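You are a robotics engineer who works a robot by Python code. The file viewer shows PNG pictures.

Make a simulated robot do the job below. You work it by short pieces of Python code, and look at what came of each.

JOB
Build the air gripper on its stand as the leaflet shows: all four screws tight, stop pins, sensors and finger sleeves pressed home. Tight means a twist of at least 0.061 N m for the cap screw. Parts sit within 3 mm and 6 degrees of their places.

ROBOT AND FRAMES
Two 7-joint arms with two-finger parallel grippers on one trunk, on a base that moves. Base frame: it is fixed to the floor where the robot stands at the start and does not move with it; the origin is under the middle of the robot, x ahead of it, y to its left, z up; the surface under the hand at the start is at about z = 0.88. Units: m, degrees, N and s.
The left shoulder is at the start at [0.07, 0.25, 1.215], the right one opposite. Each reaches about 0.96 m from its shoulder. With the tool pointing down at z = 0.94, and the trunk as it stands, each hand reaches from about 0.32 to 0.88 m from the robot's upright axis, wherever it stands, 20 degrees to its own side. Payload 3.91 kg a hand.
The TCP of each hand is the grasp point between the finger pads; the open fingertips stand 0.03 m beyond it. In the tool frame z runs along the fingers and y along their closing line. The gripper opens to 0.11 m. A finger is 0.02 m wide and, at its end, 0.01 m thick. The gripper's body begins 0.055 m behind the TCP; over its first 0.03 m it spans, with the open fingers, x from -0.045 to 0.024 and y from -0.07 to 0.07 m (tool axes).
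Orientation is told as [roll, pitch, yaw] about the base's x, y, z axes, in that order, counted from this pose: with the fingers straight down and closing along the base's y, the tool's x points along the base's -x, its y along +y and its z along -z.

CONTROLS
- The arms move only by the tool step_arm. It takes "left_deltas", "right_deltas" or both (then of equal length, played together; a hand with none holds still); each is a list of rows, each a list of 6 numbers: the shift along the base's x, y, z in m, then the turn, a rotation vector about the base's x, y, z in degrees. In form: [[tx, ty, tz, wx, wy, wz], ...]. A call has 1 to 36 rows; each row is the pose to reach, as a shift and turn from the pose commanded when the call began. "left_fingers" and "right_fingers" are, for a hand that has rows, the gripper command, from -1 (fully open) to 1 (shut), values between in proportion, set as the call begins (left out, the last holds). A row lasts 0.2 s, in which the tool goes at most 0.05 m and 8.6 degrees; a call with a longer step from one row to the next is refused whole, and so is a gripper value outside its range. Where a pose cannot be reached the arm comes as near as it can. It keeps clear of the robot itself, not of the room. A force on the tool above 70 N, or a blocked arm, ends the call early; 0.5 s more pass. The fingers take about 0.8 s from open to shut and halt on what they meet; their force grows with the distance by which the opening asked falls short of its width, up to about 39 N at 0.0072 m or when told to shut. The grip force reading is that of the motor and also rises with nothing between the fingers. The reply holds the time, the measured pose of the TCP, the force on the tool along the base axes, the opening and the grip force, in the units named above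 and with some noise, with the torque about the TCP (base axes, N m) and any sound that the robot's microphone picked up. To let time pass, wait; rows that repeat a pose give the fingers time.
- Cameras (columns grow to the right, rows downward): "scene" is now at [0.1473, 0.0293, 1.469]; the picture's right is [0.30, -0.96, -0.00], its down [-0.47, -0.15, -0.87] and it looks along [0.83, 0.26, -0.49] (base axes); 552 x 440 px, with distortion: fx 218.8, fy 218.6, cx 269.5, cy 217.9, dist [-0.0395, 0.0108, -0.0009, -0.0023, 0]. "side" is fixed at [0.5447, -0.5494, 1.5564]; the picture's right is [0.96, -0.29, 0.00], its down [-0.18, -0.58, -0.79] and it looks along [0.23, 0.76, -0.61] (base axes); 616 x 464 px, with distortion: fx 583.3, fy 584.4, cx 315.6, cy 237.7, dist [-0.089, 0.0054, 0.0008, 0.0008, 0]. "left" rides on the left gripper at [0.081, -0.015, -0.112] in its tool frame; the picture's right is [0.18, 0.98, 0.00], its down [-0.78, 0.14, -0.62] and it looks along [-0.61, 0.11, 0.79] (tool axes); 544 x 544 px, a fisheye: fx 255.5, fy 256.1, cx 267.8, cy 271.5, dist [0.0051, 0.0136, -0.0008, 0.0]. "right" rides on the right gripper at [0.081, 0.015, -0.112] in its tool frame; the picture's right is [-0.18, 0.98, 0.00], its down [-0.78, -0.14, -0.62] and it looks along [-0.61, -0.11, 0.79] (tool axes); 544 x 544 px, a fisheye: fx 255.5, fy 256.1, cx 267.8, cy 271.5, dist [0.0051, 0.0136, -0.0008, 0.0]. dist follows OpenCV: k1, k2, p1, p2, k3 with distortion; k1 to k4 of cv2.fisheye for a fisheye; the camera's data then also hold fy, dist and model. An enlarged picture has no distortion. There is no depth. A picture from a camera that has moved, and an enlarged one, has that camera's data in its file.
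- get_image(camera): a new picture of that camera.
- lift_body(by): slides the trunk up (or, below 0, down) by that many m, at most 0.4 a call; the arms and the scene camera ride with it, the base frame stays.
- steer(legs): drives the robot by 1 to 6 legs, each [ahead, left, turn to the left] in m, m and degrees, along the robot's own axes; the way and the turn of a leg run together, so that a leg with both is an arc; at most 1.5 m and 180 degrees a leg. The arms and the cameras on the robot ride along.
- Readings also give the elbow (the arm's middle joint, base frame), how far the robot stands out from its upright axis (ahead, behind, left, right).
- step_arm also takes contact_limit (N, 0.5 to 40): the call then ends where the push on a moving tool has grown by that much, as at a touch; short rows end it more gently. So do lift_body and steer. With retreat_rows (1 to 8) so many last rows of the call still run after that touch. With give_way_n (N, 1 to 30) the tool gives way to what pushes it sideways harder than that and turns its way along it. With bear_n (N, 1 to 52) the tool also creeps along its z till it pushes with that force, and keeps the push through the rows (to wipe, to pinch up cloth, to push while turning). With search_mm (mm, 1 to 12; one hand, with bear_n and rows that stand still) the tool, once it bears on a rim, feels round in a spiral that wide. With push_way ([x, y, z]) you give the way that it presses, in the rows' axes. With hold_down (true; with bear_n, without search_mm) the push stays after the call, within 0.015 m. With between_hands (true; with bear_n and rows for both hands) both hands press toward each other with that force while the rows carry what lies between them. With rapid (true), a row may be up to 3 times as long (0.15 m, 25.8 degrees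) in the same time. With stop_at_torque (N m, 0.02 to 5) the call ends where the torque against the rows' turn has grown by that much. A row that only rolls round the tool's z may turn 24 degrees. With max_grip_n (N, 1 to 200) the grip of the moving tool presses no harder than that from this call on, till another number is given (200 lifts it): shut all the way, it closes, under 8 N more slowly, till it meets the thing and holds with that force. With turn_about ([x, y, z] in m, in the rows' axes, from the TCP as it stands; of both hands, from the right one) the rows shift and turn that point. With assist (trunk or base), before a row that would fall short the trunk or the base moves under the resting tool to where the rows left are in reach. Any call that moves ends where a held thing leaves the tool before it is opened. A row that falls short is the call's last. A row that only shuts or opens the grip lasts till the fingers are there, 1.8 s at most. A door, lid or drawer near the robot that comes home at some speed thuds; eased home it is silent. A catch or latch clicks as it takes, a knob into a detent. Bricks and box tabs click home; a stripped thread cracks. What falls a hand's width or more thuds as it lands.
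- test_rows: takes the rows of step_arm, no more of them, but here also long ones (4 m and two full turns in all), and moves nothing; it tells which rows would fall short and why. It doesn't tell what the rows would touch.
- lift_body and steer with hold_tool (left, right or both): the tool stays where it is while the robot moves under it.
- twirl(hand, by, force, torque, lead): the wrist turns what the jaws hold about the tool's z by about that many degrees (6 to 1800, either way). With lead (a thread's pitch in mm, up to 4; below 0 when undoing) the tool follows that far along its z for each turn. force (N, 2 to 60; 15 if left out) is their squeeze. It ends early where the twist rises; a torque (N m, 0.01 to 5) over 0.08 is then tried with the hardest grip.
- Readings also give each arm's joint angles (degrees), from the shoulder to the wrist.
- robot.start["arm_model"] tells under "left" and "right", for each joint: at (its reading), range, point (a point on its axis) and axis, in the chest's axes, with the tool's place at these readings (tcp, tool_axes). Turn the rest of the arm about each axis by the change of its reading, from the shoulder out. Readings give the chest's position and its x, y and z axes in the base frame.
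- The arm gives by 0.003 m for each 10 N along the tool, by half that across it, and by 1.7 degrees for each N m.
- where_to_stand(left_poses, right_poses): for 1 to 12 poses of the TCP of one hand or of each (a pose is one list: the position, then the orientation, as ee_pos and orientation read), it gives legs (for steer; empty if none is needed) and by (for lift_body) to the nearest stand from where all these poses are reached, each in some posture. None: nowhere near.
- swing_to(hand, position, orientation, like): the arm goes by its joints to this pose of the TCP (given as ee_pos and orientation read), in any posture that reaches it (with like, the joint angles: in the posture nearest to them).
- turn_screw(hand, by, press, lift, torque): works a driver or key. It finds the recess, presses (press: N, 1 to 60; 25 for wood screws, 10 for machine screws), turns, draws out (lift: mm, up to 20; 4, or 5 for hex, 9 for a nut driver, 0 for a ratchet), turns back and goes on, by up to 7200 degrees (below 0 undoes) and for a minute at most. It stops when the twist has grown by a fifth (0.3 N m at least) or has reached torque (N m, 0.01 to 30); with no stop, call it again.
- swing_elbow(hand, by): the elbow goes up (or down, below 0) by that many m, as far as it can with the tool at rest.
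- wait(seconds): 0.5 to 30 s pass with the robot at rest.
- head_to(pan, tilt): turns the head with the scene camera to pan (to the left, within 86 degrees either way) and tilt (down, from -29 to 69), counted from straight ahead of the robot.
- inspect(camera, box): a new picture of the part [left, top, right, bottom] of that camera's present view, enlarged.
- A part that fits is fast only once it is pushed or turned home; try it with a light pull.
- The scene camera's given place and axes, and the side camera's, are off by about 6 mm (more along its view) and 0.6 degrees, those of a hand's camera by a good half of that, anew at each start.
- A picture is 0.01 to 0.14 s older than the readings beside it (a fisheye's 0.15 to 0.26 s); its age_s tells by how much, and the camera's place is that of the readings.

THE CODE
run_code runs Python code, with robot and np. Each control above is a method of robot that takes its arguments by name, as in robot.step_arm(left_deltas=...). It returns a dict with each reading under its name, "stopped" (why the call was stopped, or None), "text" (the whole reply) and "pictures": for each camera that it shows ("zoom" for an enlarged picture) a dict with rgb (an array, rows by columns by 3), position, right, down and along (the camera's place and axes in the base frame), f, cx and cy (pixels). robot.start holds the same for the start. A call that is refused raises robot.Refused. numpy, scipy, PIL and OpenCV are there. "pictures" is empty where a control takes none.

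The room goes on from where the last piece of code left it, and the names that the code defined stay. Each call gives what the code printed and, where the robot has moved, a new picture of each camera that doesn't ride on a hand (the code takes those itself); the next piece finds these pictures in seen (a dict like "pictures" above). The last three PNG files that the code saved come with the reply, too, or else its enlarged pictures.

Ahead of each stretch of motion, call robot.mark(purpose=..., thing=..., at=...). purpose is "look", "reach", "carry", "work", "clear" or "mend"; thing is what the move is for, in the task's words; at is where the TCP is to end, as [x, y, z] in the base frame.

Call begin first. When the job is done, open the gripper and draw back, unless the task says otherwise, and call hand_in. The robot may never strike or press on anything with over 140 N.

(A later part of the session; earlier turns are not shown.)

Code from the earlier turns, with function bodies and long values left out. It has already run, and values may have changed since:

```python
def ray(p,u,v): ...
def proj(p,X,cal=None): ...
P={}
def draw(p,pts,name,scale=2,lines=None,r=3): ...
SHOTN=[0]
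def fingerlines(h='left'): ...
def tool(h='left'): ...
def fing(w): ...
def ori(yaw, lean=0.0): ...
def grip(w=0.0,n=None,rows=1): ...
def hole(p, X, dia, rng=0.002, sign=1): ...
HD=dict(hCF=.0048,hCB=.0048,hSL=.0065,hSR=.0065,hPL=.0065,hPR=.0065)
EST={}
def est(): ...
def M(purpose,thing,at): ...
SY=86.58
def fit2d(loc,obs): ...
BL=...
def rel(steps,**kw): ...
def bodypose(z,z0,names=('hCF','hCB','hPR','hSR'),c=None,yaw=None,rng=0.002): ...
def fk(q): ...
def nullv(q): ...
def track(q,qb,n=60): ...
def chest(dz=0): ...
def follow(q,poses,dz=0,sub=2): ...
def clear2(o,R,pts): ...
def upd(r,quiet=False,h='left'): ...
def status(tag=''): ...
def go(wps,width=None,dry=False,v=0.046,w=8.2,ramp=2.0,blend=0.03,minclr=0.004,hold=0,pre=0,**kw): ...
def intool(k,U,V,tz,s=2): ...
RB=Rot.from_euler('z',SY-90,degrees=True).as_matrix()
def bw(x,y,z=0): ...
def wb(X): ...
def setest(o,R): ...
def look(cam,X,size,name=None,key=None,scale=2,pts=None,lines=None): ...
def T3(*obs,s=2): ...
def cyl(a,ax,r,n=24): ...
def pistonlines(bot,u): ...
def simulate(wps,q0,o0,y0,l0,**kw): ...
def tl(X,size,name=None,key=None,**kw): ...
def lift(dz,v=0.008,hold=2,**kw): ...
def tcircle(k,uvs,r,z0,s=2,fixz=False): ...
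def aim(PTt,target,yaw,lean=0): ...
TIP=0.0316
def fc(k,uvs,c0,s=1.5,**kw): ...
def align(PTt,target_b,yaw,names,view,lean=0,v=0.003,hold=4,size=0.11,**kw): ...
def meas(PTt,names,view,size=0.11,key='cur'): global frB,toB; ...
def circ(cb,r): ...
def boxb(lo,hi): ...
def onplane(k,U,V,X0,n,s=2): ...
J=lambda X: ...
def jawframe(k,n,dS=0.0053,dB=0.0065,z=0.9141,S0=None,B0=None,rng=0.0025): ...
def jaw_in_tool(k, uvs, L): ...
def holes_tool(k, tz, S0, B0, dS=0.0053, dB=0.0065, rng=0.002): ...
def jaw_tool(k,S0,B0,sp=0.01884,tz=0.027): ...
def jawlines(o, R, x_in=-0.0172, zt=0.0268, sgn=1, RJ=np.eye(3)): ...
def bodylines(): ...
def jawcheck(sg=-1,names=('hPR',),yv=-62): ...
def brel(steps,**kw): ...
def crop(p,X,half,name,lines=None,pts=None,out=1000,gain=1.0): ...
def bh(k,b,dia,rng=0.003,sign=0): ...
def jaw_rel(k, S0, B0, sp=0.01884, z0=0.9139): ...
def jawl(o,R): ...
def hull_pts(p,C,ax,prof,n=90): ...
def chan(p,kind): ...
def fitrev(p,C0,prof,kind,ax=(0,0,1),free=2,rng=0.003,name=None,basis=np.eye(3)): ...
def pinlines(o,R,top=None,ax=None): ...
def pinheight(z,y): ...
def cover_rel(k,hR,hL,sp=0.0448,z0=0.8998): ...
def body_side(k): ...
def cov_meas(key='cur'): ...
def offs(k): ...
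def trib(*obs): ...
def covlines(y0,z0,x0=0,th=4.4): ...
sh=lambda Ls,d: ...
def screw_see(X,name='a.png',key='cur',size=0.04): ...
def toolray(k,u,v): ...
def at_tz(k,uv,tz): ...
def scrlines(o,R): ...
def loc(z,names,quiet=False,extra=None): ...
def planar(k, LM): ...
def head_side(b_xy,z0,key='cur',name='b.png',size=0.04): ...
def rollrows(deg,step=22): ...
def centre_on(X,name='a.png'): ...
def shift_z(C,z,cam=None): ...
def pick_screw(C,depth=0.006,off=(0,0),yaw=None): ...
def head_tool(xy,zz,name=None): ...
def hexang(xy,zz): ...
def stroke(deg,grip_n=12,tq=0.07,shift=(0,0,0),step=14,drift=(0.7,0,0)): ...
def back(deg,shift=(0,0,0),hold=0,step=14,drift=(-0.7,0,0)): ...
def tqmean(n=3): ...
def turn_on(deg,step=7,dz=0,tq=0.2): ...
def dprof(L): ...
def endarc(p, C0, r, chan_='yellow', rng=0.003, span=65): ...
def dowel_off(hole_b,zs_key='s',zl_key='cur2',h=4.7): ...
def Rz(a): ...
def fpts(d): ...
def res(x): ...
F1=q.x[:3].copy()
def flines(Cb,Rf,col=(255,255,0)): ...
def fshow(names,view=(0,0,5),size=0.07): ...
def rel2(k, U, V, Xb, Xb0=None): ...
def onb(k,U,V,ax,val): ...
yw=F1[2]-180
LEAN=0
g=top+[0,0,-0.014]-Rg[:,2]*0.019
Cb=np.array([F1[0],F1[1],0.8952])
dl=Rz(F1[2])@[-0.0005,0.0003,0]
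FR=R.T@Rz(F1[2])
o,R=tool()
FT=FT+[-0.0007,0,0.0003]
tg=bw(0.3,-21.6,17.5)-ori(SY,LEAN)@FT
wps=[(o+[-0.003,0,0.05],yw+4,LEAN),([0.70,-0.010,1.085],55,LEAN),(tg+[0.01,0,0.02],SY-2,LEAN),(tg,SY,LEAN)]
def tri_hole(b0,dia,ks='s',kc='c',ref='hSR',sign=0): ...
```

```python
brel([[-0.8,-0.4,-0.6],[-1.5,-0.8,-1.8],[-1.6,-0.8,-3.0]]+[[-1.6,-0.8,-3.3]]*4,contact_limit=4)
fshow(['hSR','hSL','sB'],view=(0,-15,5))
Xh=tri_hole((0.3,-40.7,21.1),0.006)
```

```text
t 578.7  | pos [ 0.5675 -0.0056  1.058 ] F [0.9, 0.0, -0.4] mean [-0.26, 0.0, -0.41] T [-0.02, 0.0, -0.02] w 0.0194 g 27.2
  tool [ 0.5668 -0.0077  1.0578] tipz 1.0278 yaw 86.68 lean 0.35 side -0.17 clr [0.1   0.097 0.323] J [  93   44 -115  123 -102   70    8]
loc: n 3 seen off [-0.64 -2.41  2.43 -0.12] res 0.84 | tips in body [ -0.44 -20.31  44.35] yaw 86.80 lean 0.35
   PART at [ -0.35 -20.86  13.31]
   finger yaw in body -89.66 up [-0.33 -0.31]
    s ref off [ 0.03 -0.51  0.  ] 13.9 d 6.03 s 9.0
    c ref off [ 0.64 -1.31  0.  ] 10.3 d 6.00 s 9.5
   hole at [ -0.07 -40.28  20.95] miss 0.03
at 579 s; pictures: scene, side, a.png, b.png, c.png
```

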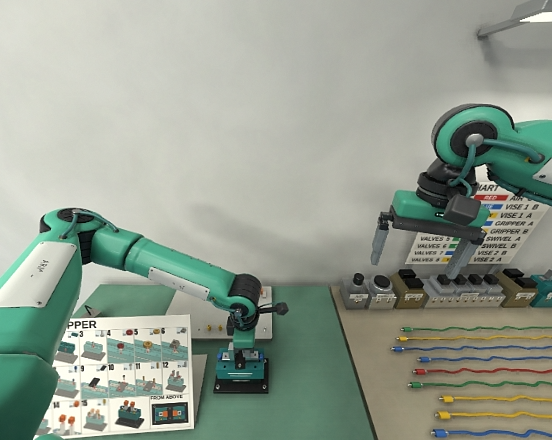

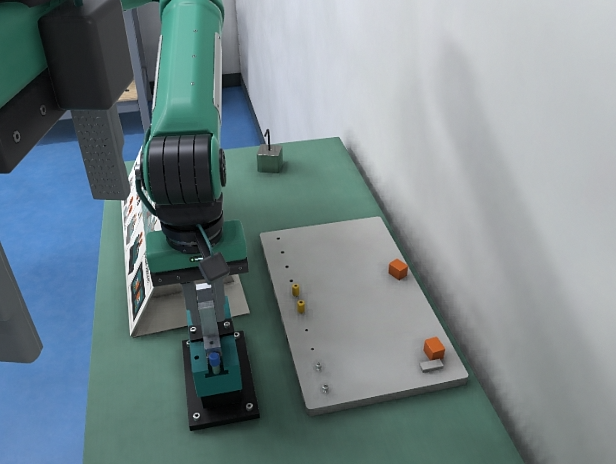

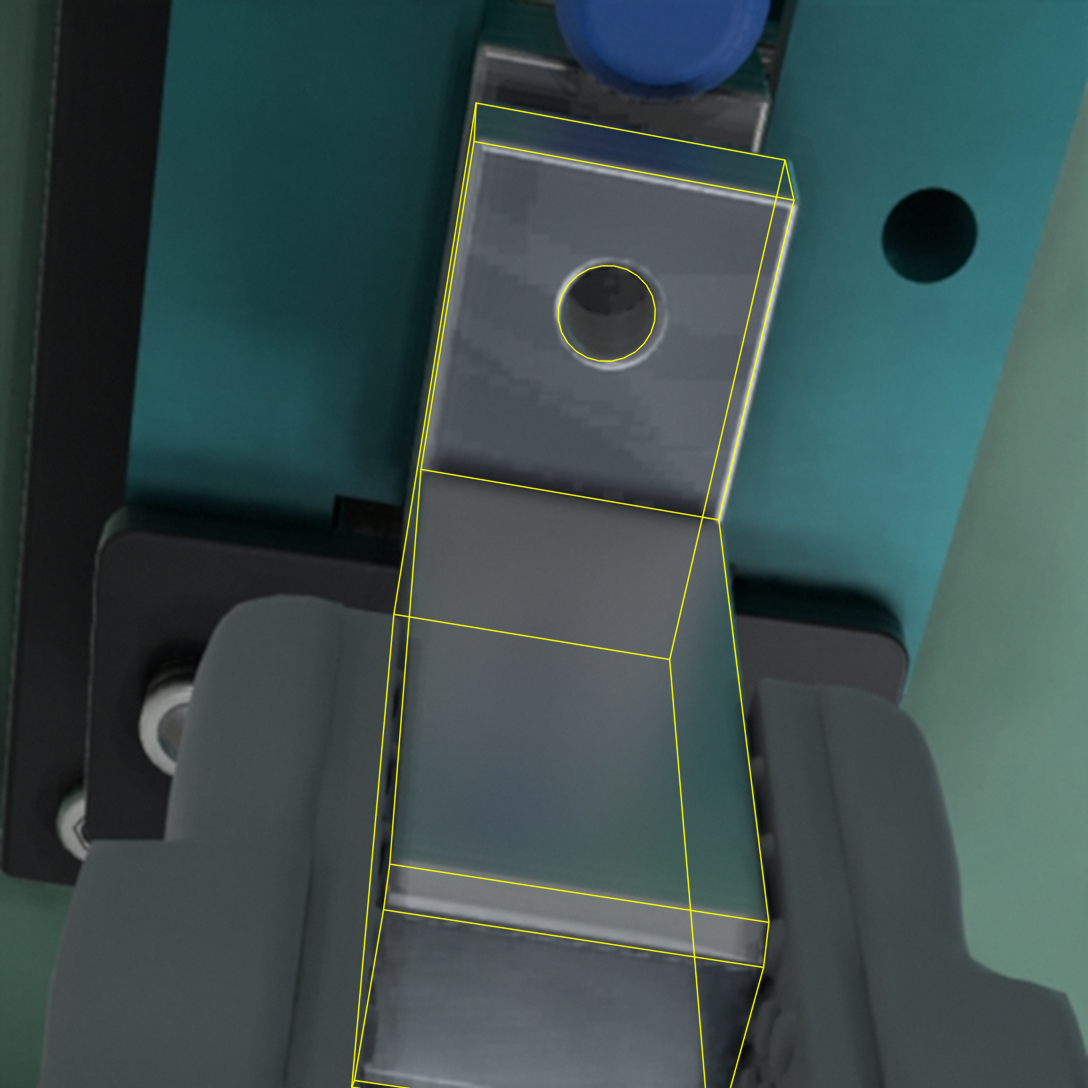

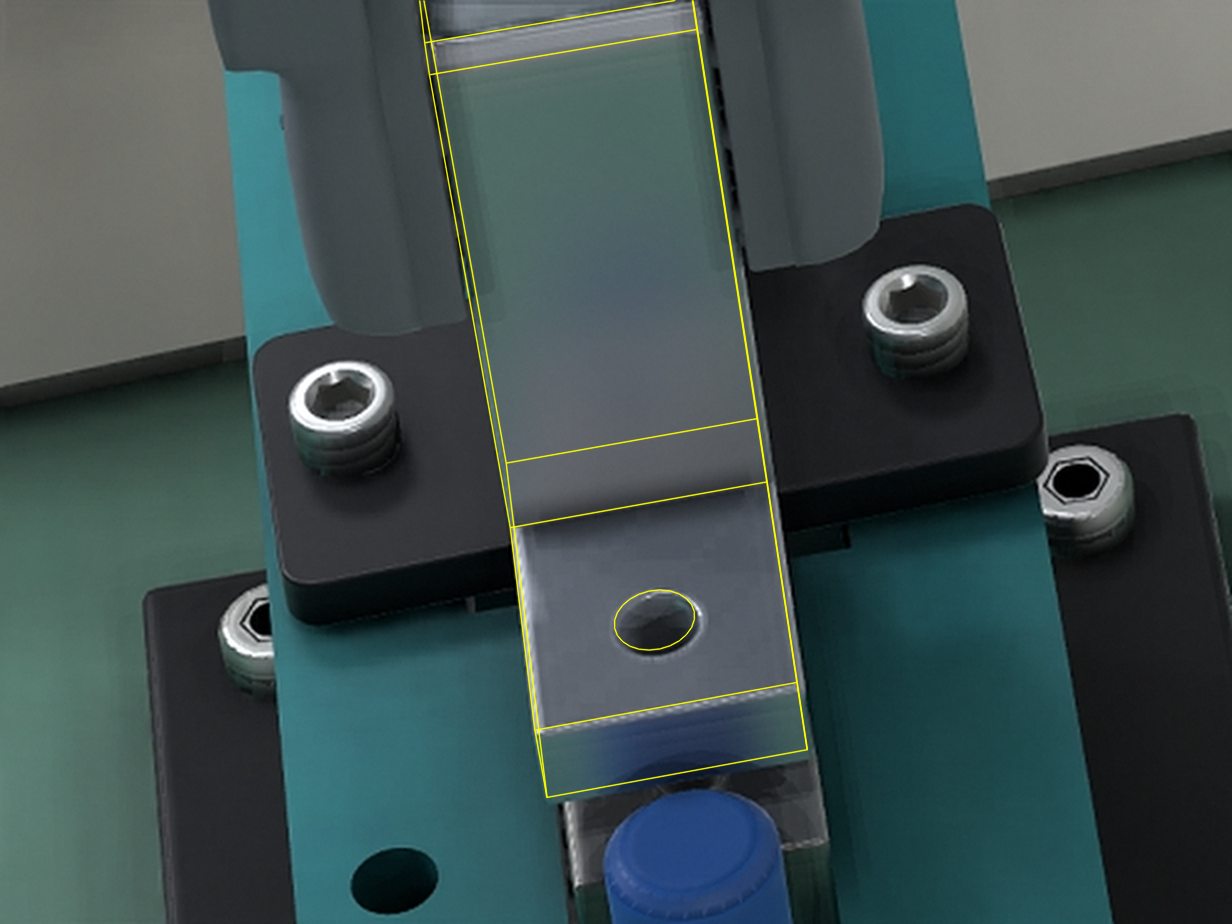

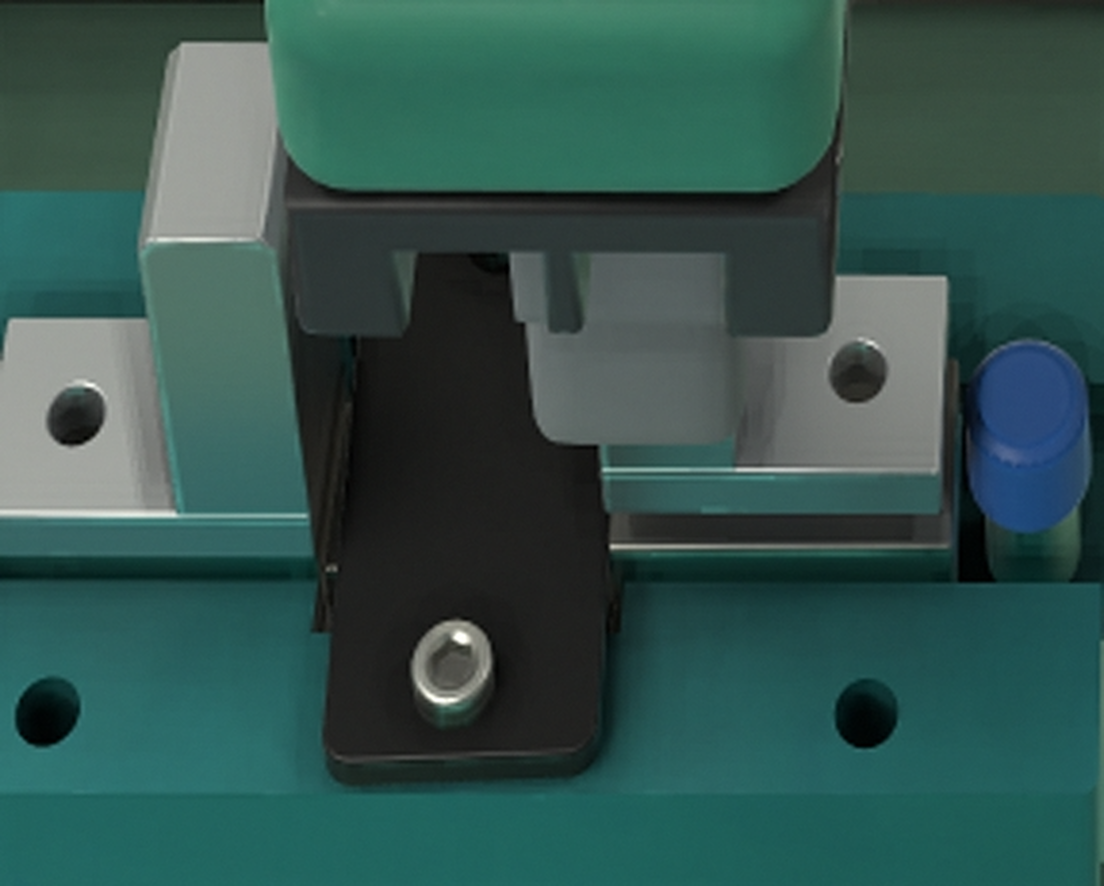

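```python
st=[(0.2,0,0.6),(0.3,0,1.3),(0.3,0,2.1),(0.3,-0.2,3.2),(0.3,-0.7,4.4),(0.3,-1.2,5.6),(0.3,-1.4,6.6),(0.3,-1.3,7.4),(0.3,-1.0,8.1),(0.3,-0.9,8.7),(0.3,-0.9,9.3),(0.3,-0.9,9.9)]
r=brel([[a,b,-d] for a,b,d in st],contact_limit=4)
fshow(['hSR','sB'],view=(0,-15,5))
Xh=tri_hole((0.3,-41,12.6),0.006)
```

```text
t 581.7 STOP stopped in row 12 (left hand): the force on the tool changed by as much as was asked; the commanded pose now l | pos [ 0.5686 -0.0079  1.0494] F [0.0, 0.9, -0.6] mean None T [0.0, 0.03, -0.01] w 0.0194 g 27.7
  tool [ 0.5678 -0.0083  1.0484] tipz 1.0184 yaw 86.60 lean 0.32 side -0.22 clr [0.093 0.097 0.322] J [  92   43 -115  122 -103   70    8]
  skip sB 4.95 4.6
loc: n 1 seen off [-0.93 -1.46 -0.    0.03] res 0.00 | tips in body [  0.84 -21.86  37.43] yaw 86.57 lean 0.32
   PART at [  0.96 -22.43   6.39]
   finger yaw in body -89.88 up [-0.39 -0.27]
    s ref off [ 0.01 -0.51  0.  ] 13.8 d 5.99 s 9.1
    c ref off [ 0.73 -1.21  0.  ] 10.1 d 5.99 s 9.8
   hole at [  0.84 -41.18  12.75] miss 0.06
at 582 s; pictures: scene, side, a.png, b.png, c.png
```

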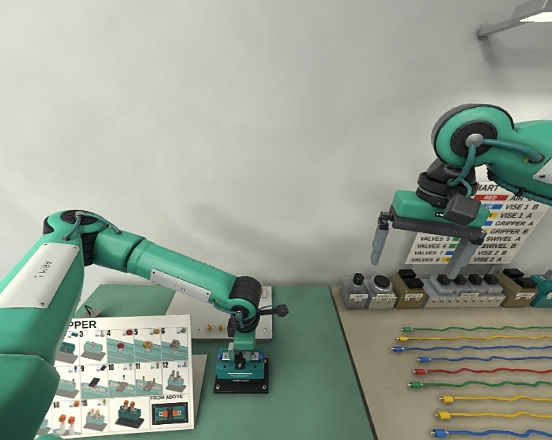

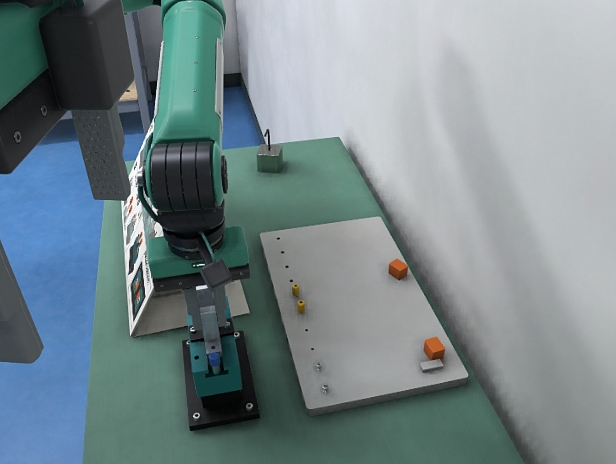

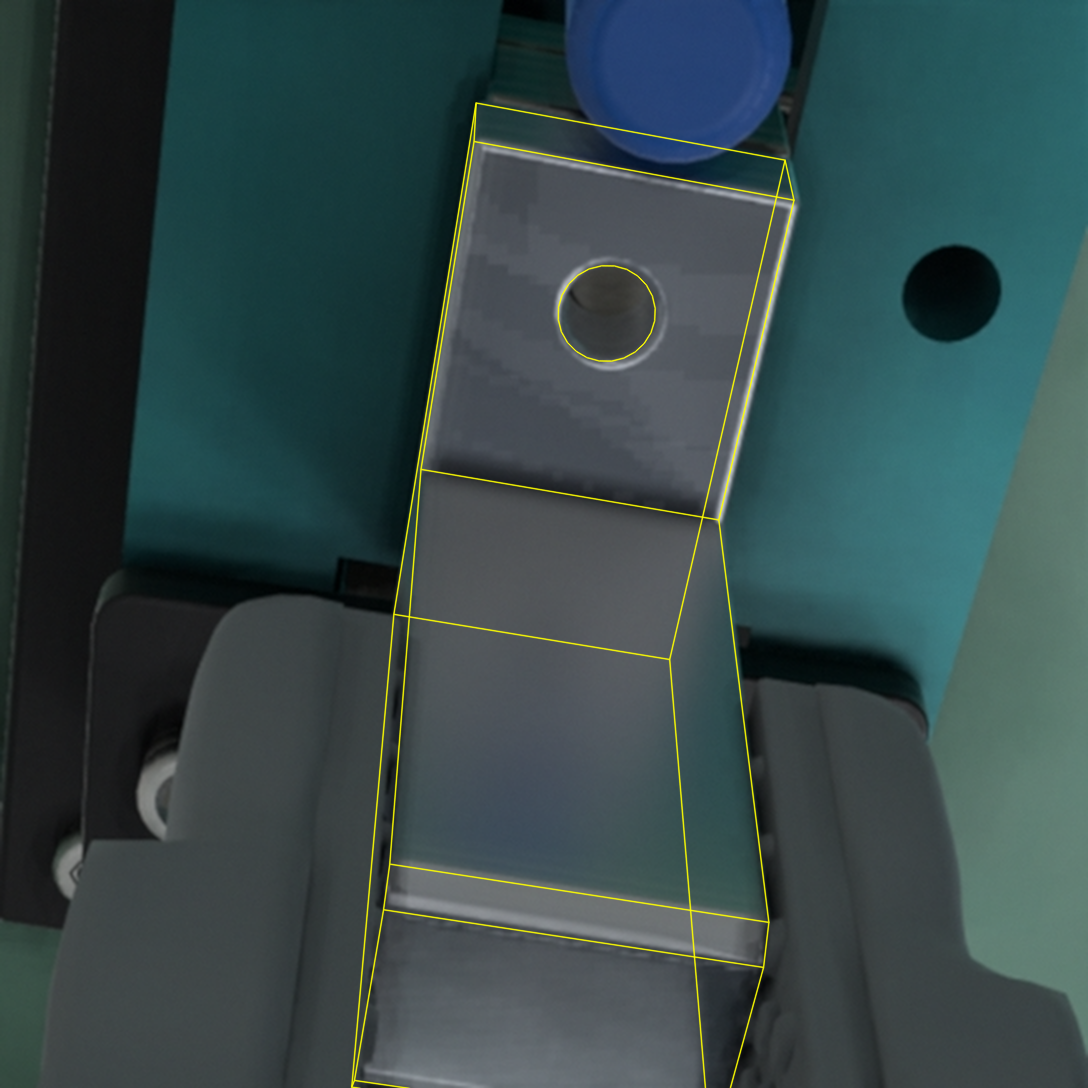

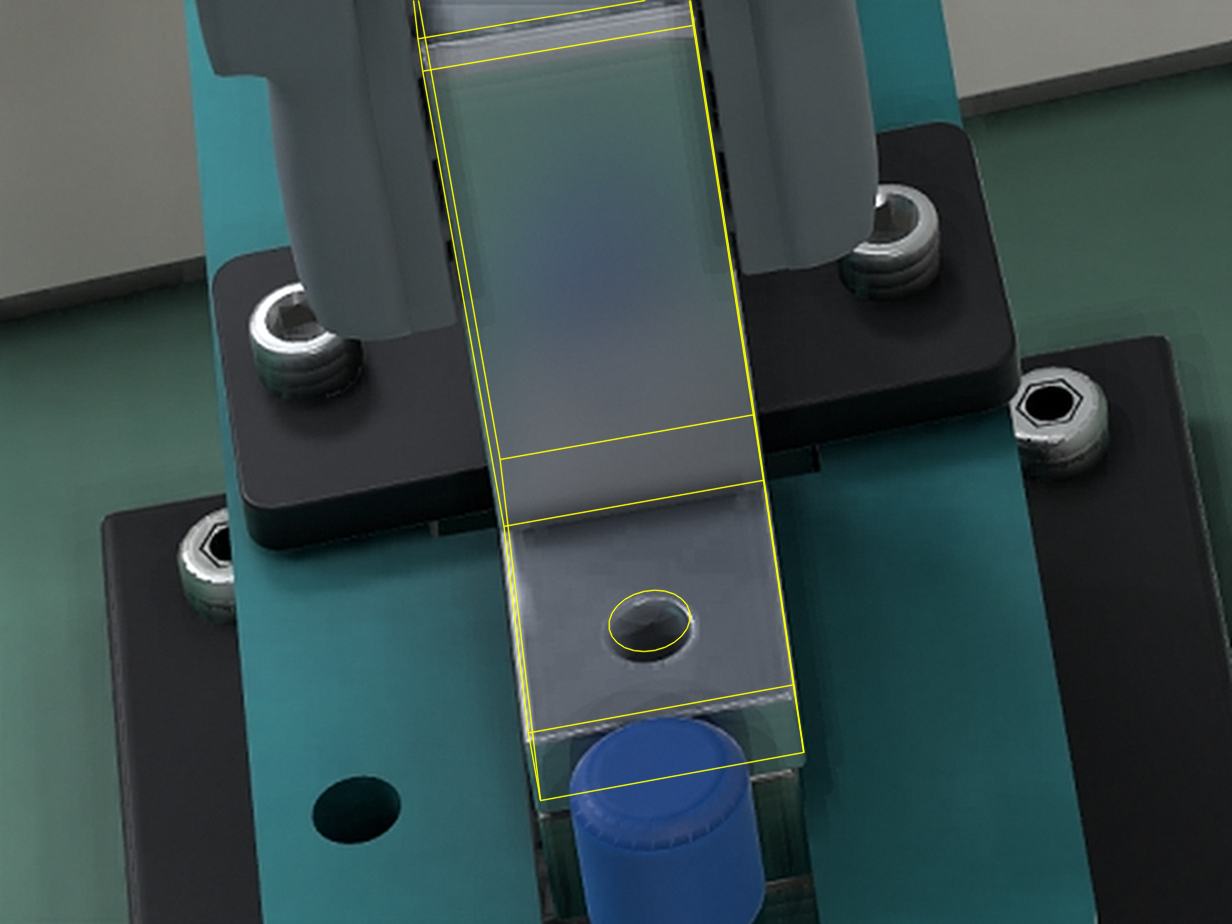

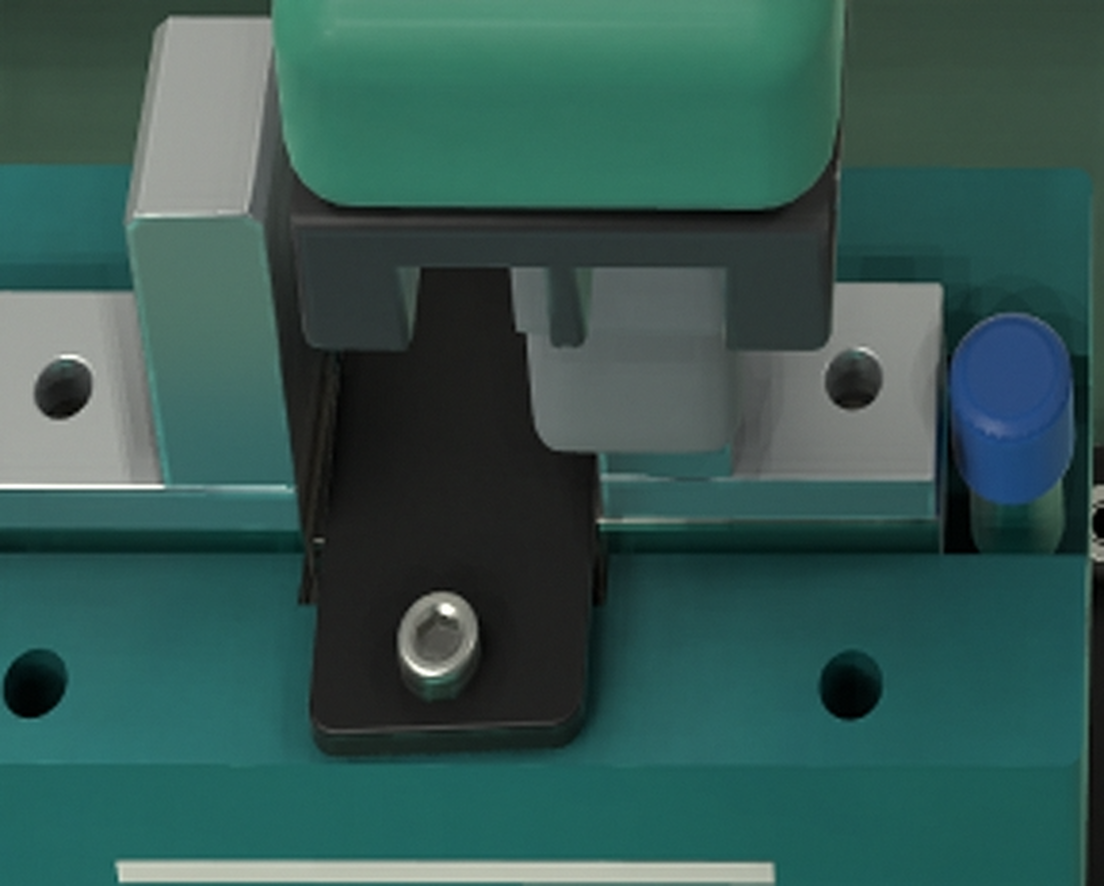

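```python
o,R=est()
s2=np.array([0.7110,-0.0222,0.9062]); off=RB@[0,0.0025,0]
g=s2+off+[0,0,TIP+0.006]
M('clear','finger',o+[0,0,0.035]); M('reach','cap screw',g)
wps=[(o+[0,0,0.042],SY,0),([0.66,-0.015,1.08],SY,0),(g+[0,0,0.05],SY,0),(g,SY,0)]
upd(robot.step_arm(left_deltas=[[0.]*6,[0,0,0.001,0,0,0],[0,0,0.008,0,0,0],[0,0,0.022,0,0,0],[0,0,0.036,0,0,0]],left_fingers=fing(0.030),max_grip_n=200),True)
EST.update(n=SHOTN[0],o=o+[0,0,0.036],R=R)
go([(o+[0.02,0,0.046],SY,0)]+wps[1:],width=0.016,v=0.028,ramp=3,blend=[0.012,0.05,0.03],hold=4)
C=screw_see(s2,'a.png'); o,R=tool(); print('in tool',(C-o)@R*1e3)
look('side',bw(0,-10,15),0.12,'b.png','s')
look('scene',bw(0,0,15),0.14,'c.png','c')
Xh=tri_hole((0.8,-41,12.2),0.006)
print('left foot hole',bh('c',(0.8,40.7,12.2),0.006),bh('c',BL['hSL']*1e3,0.0065))
```

```text
t 586.6  | pos [ 0.709  -0.0198  0.9452] F [0.1, -0.1, 0.2] mean [0.0, 0.19, 0.08] T [0.0, -0.01, -0.03] w 0.0166 g 0.0
  tool [ 0.7101 -0.0207  0.946 ] tipz 0.9160 yaw 86.54 lean -0.10 side -0.02 clr [0.054 0.133 0.179] J [  82   37 -114   92  -99   61  -15]
   miss mm [-1.06 -1.03  2.17]
screw [ 0.7115 -0.0213  0.9062] d 5.53 s 8.9 top - tips [ 1.4  -0.46 -8.17]
in tool [ 0.3628 -1.4263 39.7759]
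    s ref off [-0.04 -0.36  0.  ] 15.8 d 6.18 s 11.3
    c ref off [ 0.64 -1.31  0.  ] 11.7 d 6.06 s 11.0
   hole at [  0.58 -41.11  12.84] miss 0.01
left foot hole (array([ 0.72, 40.66, 12.2 ]), np.float64(6.06), np.float64(10.3)) (array([-21.7 ,  40.79,   0.  ]), np.float64(6.49), np.float64(9.3))
at 587 s; pictures: scene, side, a.png, b.png, c.png
```

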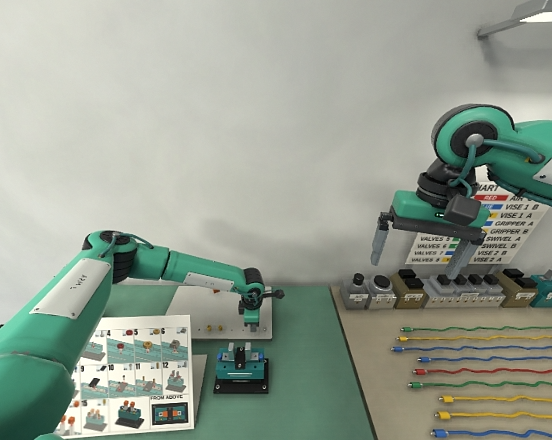

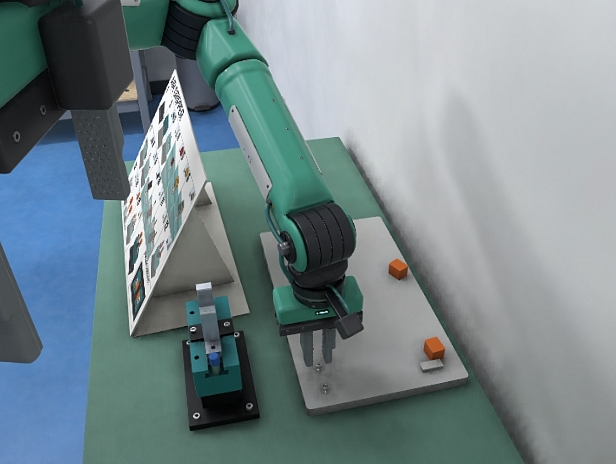

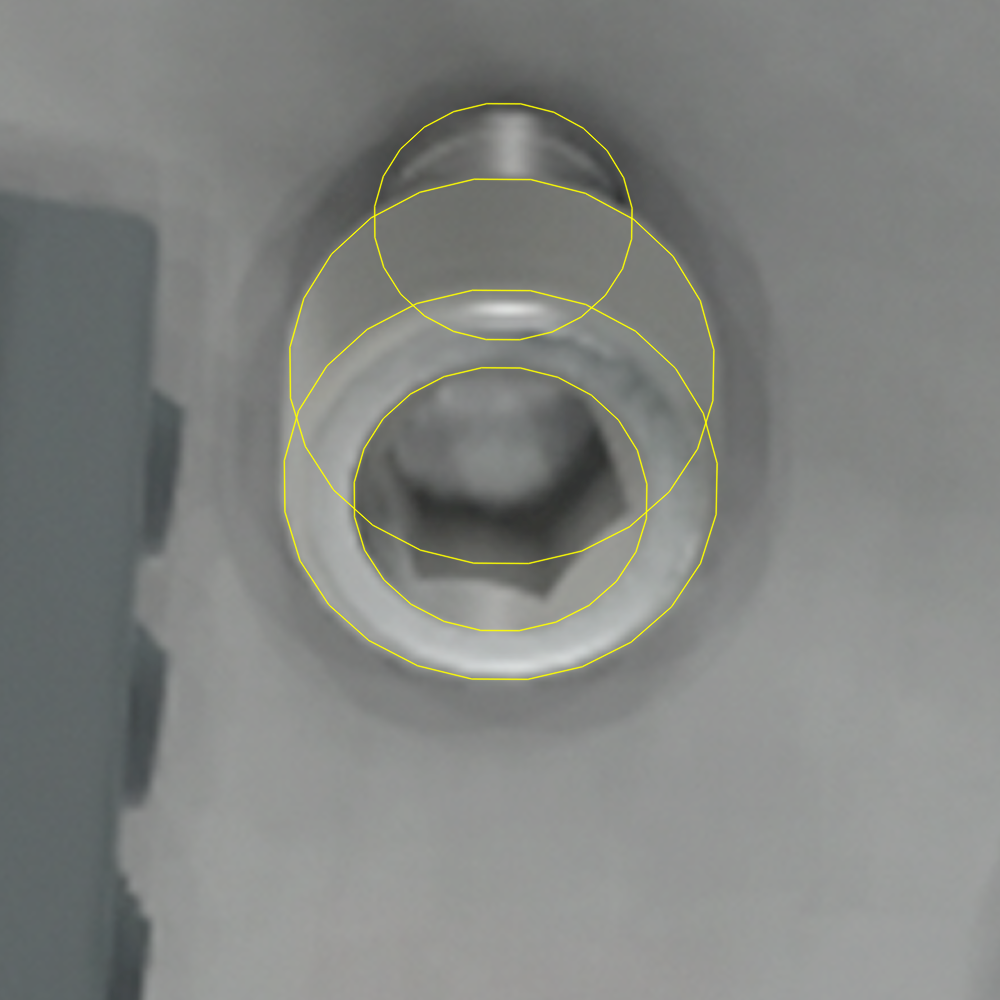

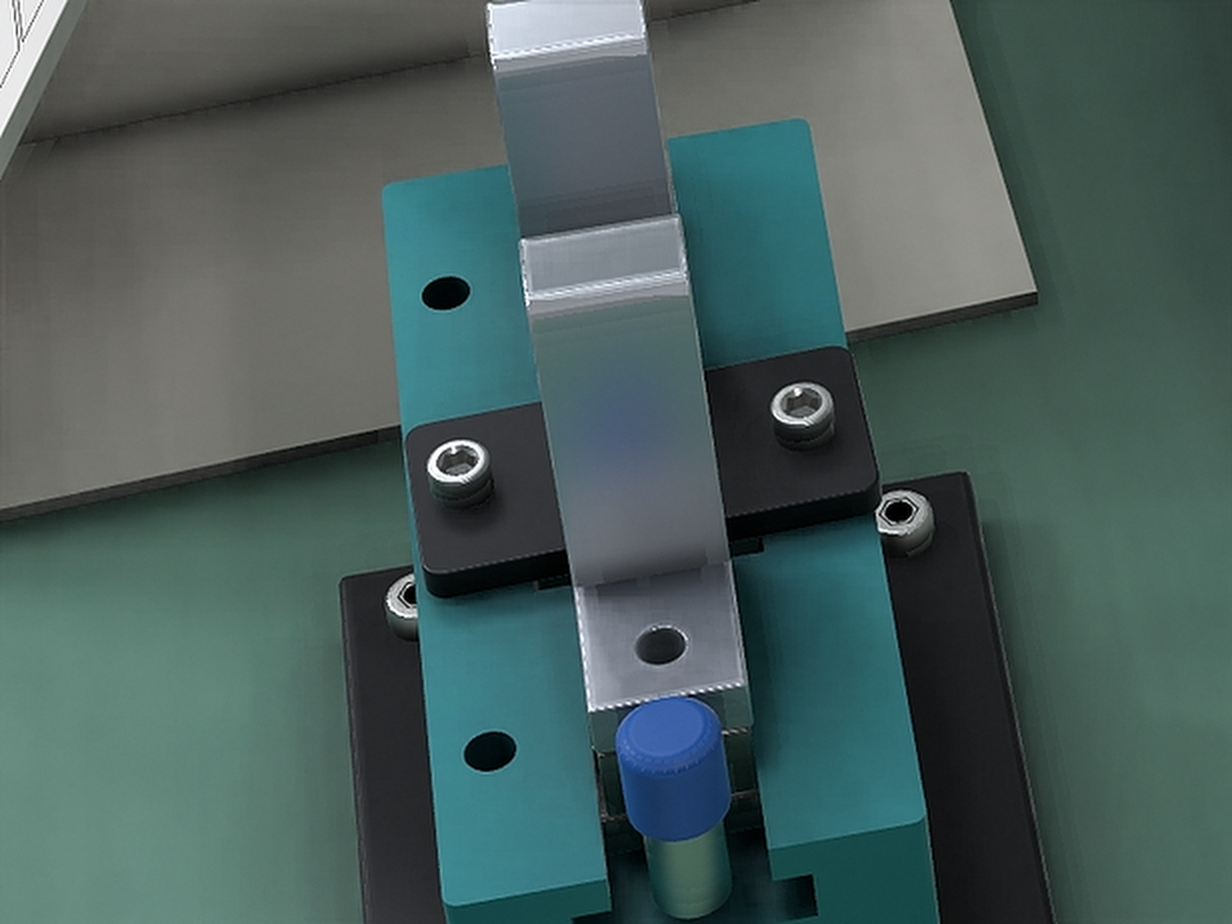

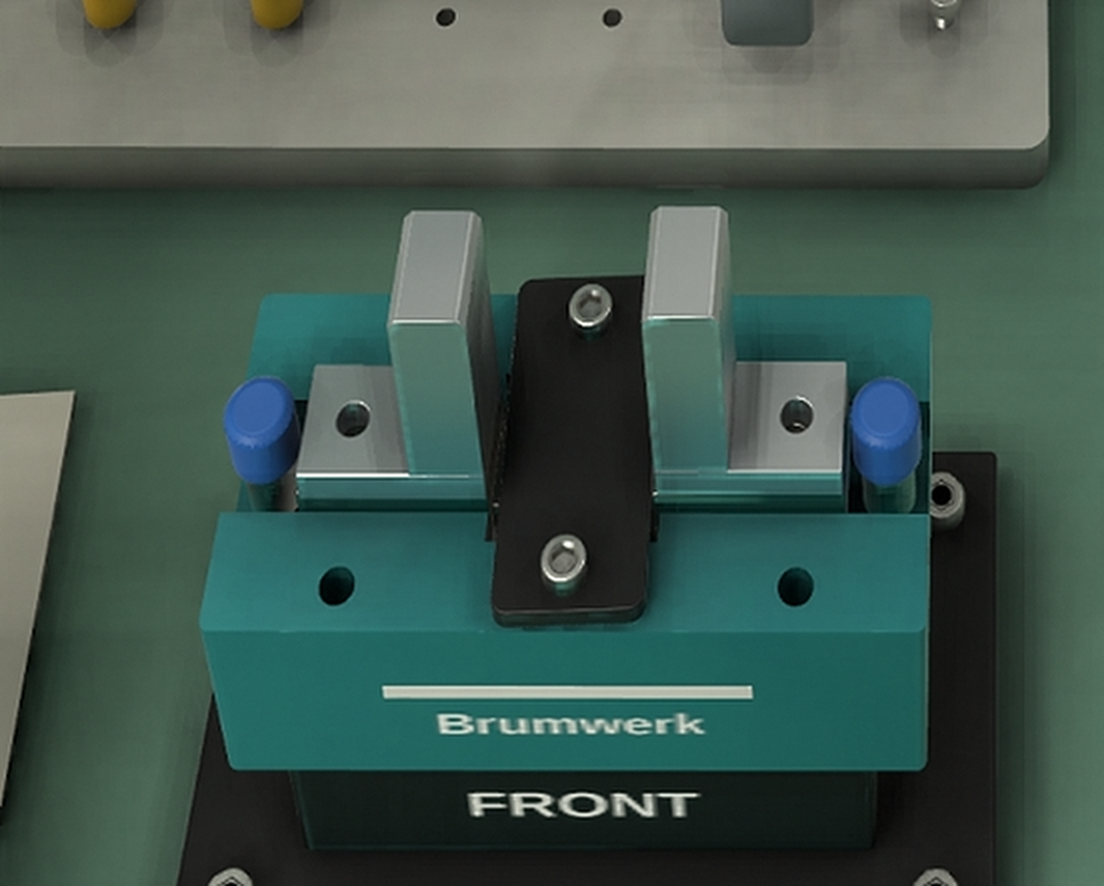

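```python
BL['fLs']=np.array([-0.00025,0.04175,0.0127]); BL['fRs']=np.array([0.00058,-0.0411,0.0127]); HD['fRs']=0.006
g=C-ori(SY)@np.array([0.0025,0,0.0270]); M('reach','cap screw',g)
go([(g,SY,0)],v=0.005,hold=4)
C2=screw_see(C,'a.png'); o,R=tool(); print('in tool',(C2-o)@R*1e3)
zs=look('side',C,0.04,'b.png','s')
```

```text
t 588.5  | pos [ 0.7107 -0.0186  0.9315] F [0.4, 0.2, -0.4] mean [0.05, -0.15, -0.06] T [0.02, 0.01, 0.01] w 0.0166 g 0.2
  tool [ 0.7118 -0.0194  0.932 ] tipz 0.9020 yaw 86.58 lean -0.17 side -0.08 clr [0.047 0.132 0.178] J [  80   36 -115   90  -99   60  -15]
   miss mm [ 0.19 -0.63 -1.24]
screw [ 0.7114 -0.0217  0.9062] d 5.53 s 8.0 top - tips [-0.43 -2.22  5.84]
in tool [ 2.2553  0.288  25.766 ]
at 589 s; pictures: scene, side, a.png, b.png
```

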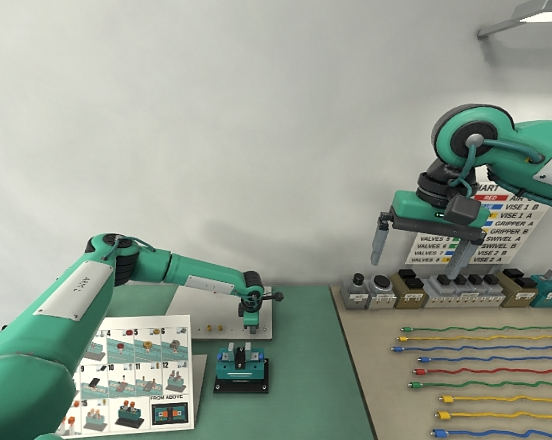

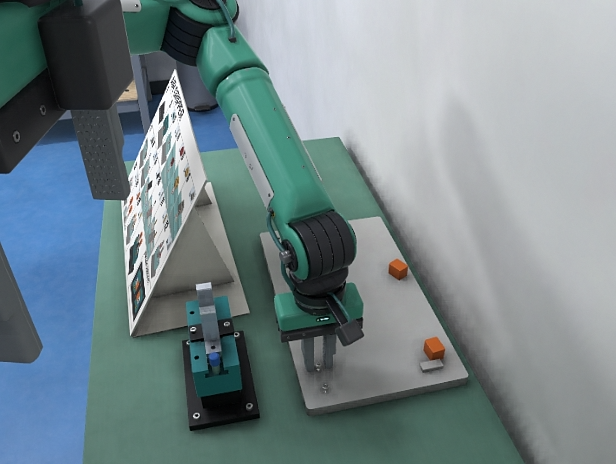

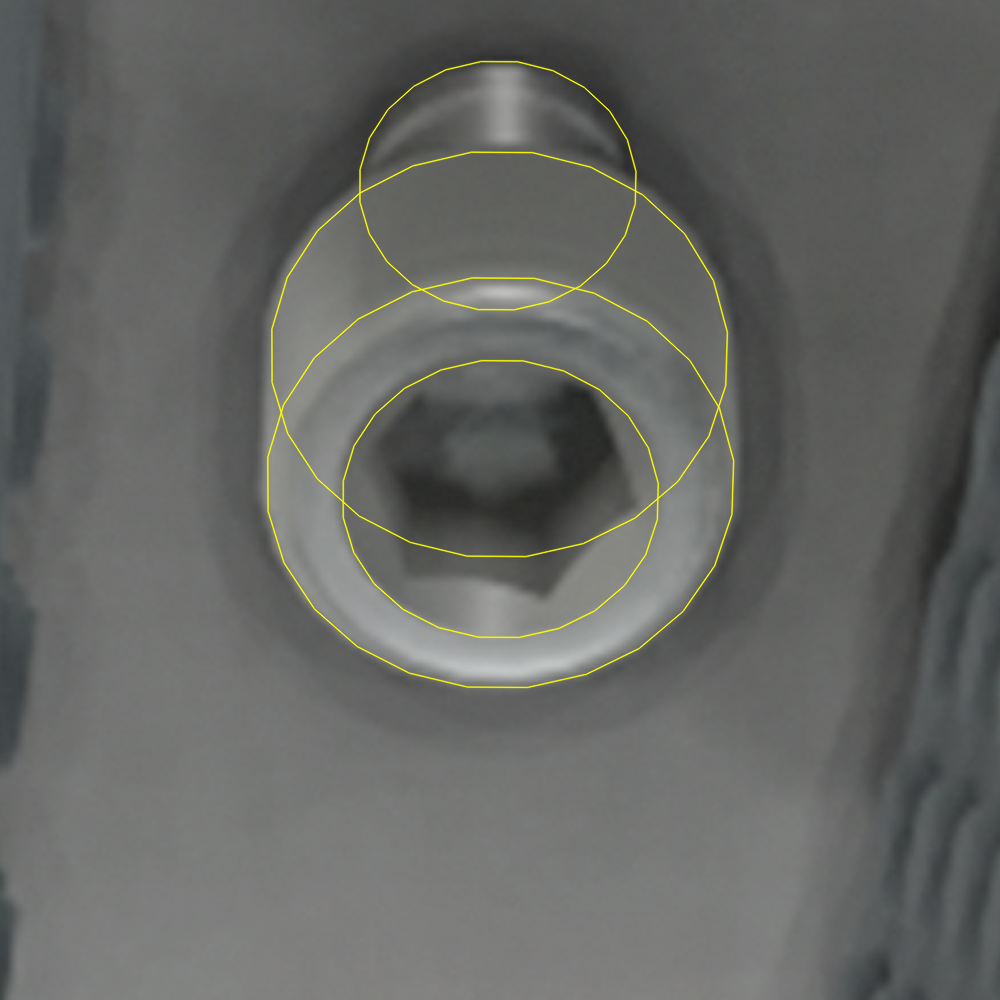

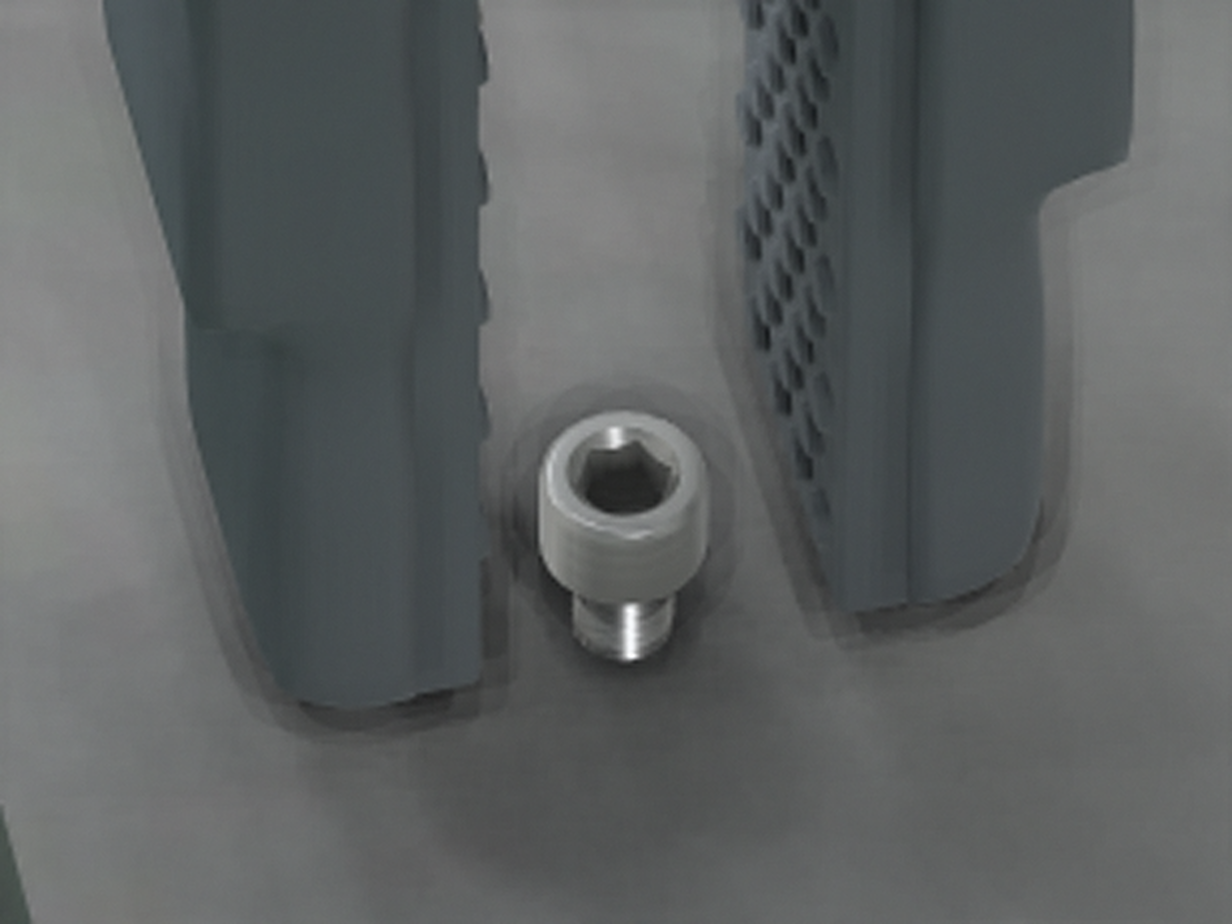

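```python
rel([[0,0,0.0004]],left_fingers=1,max_grip_n=20)
M('carry','cap screw',aim([0.0023,0,0.046],bw(-0.25,41.75,1.5),SY))
lift(0.022,v=0.006,hold=2)
o,R=tool()
z=tl([0.002,0,0.035],0.04,None,'cur'); zs=look('side',o+R@[0.002,0,0.036],0.04,None,'s')
Ct,d,s=hole(z,o+R@[0.0023,0,0.0265],0.0054,0.002,sign=1); ST_TOP=(Ct-o)@R; print(ST_TOP*1e3,d,s)
PT=ST_TOP+[0,0,0.020]
draw(z,None,'a.png',2,scrlines(o,R)); draw(zs,None,'b.png',2,scrlines(o,R)+fingerlines())
```

```text
t 589.5  | pos [ 0.7111 -0.0184  0.9316] F [0.9, -1.0, 0.1] mean None T [-0.02, 0.02, -0.05] w 0.0073 g 29.8
  tool [ 0.7127 -0.0182  0.9315] tipz 0.9015 yaw 86.59 lean -0.16 side 0.13 clr [0.047 0.132 0.176] J [  80   36 -114   90  -99   60  -16]
t 591.2  | pos [ 0.7115 -0.019   0.9544] F [0.8, 0.4, -0.5] mean [0.13, 0.02, 0.26] T [0.0, 0.0, -0.01] w 0.0073 g 30.2
  tool [ 0.712  -0.0195  0.9534] tipz 0.9234 yaw 86.60 lean -0.15 side 0.03 clr [0.059 0.133 0.177] J [  84   37 -115   92  -97   61  -15]
   miss mm [-0.71 -1.31 -0.12]
[ 2.6777 -0.9079 26.5006] 0.005453947927389341 6.442266893789832
at 591 s; pictures: scene, side, a.png, b.png
```

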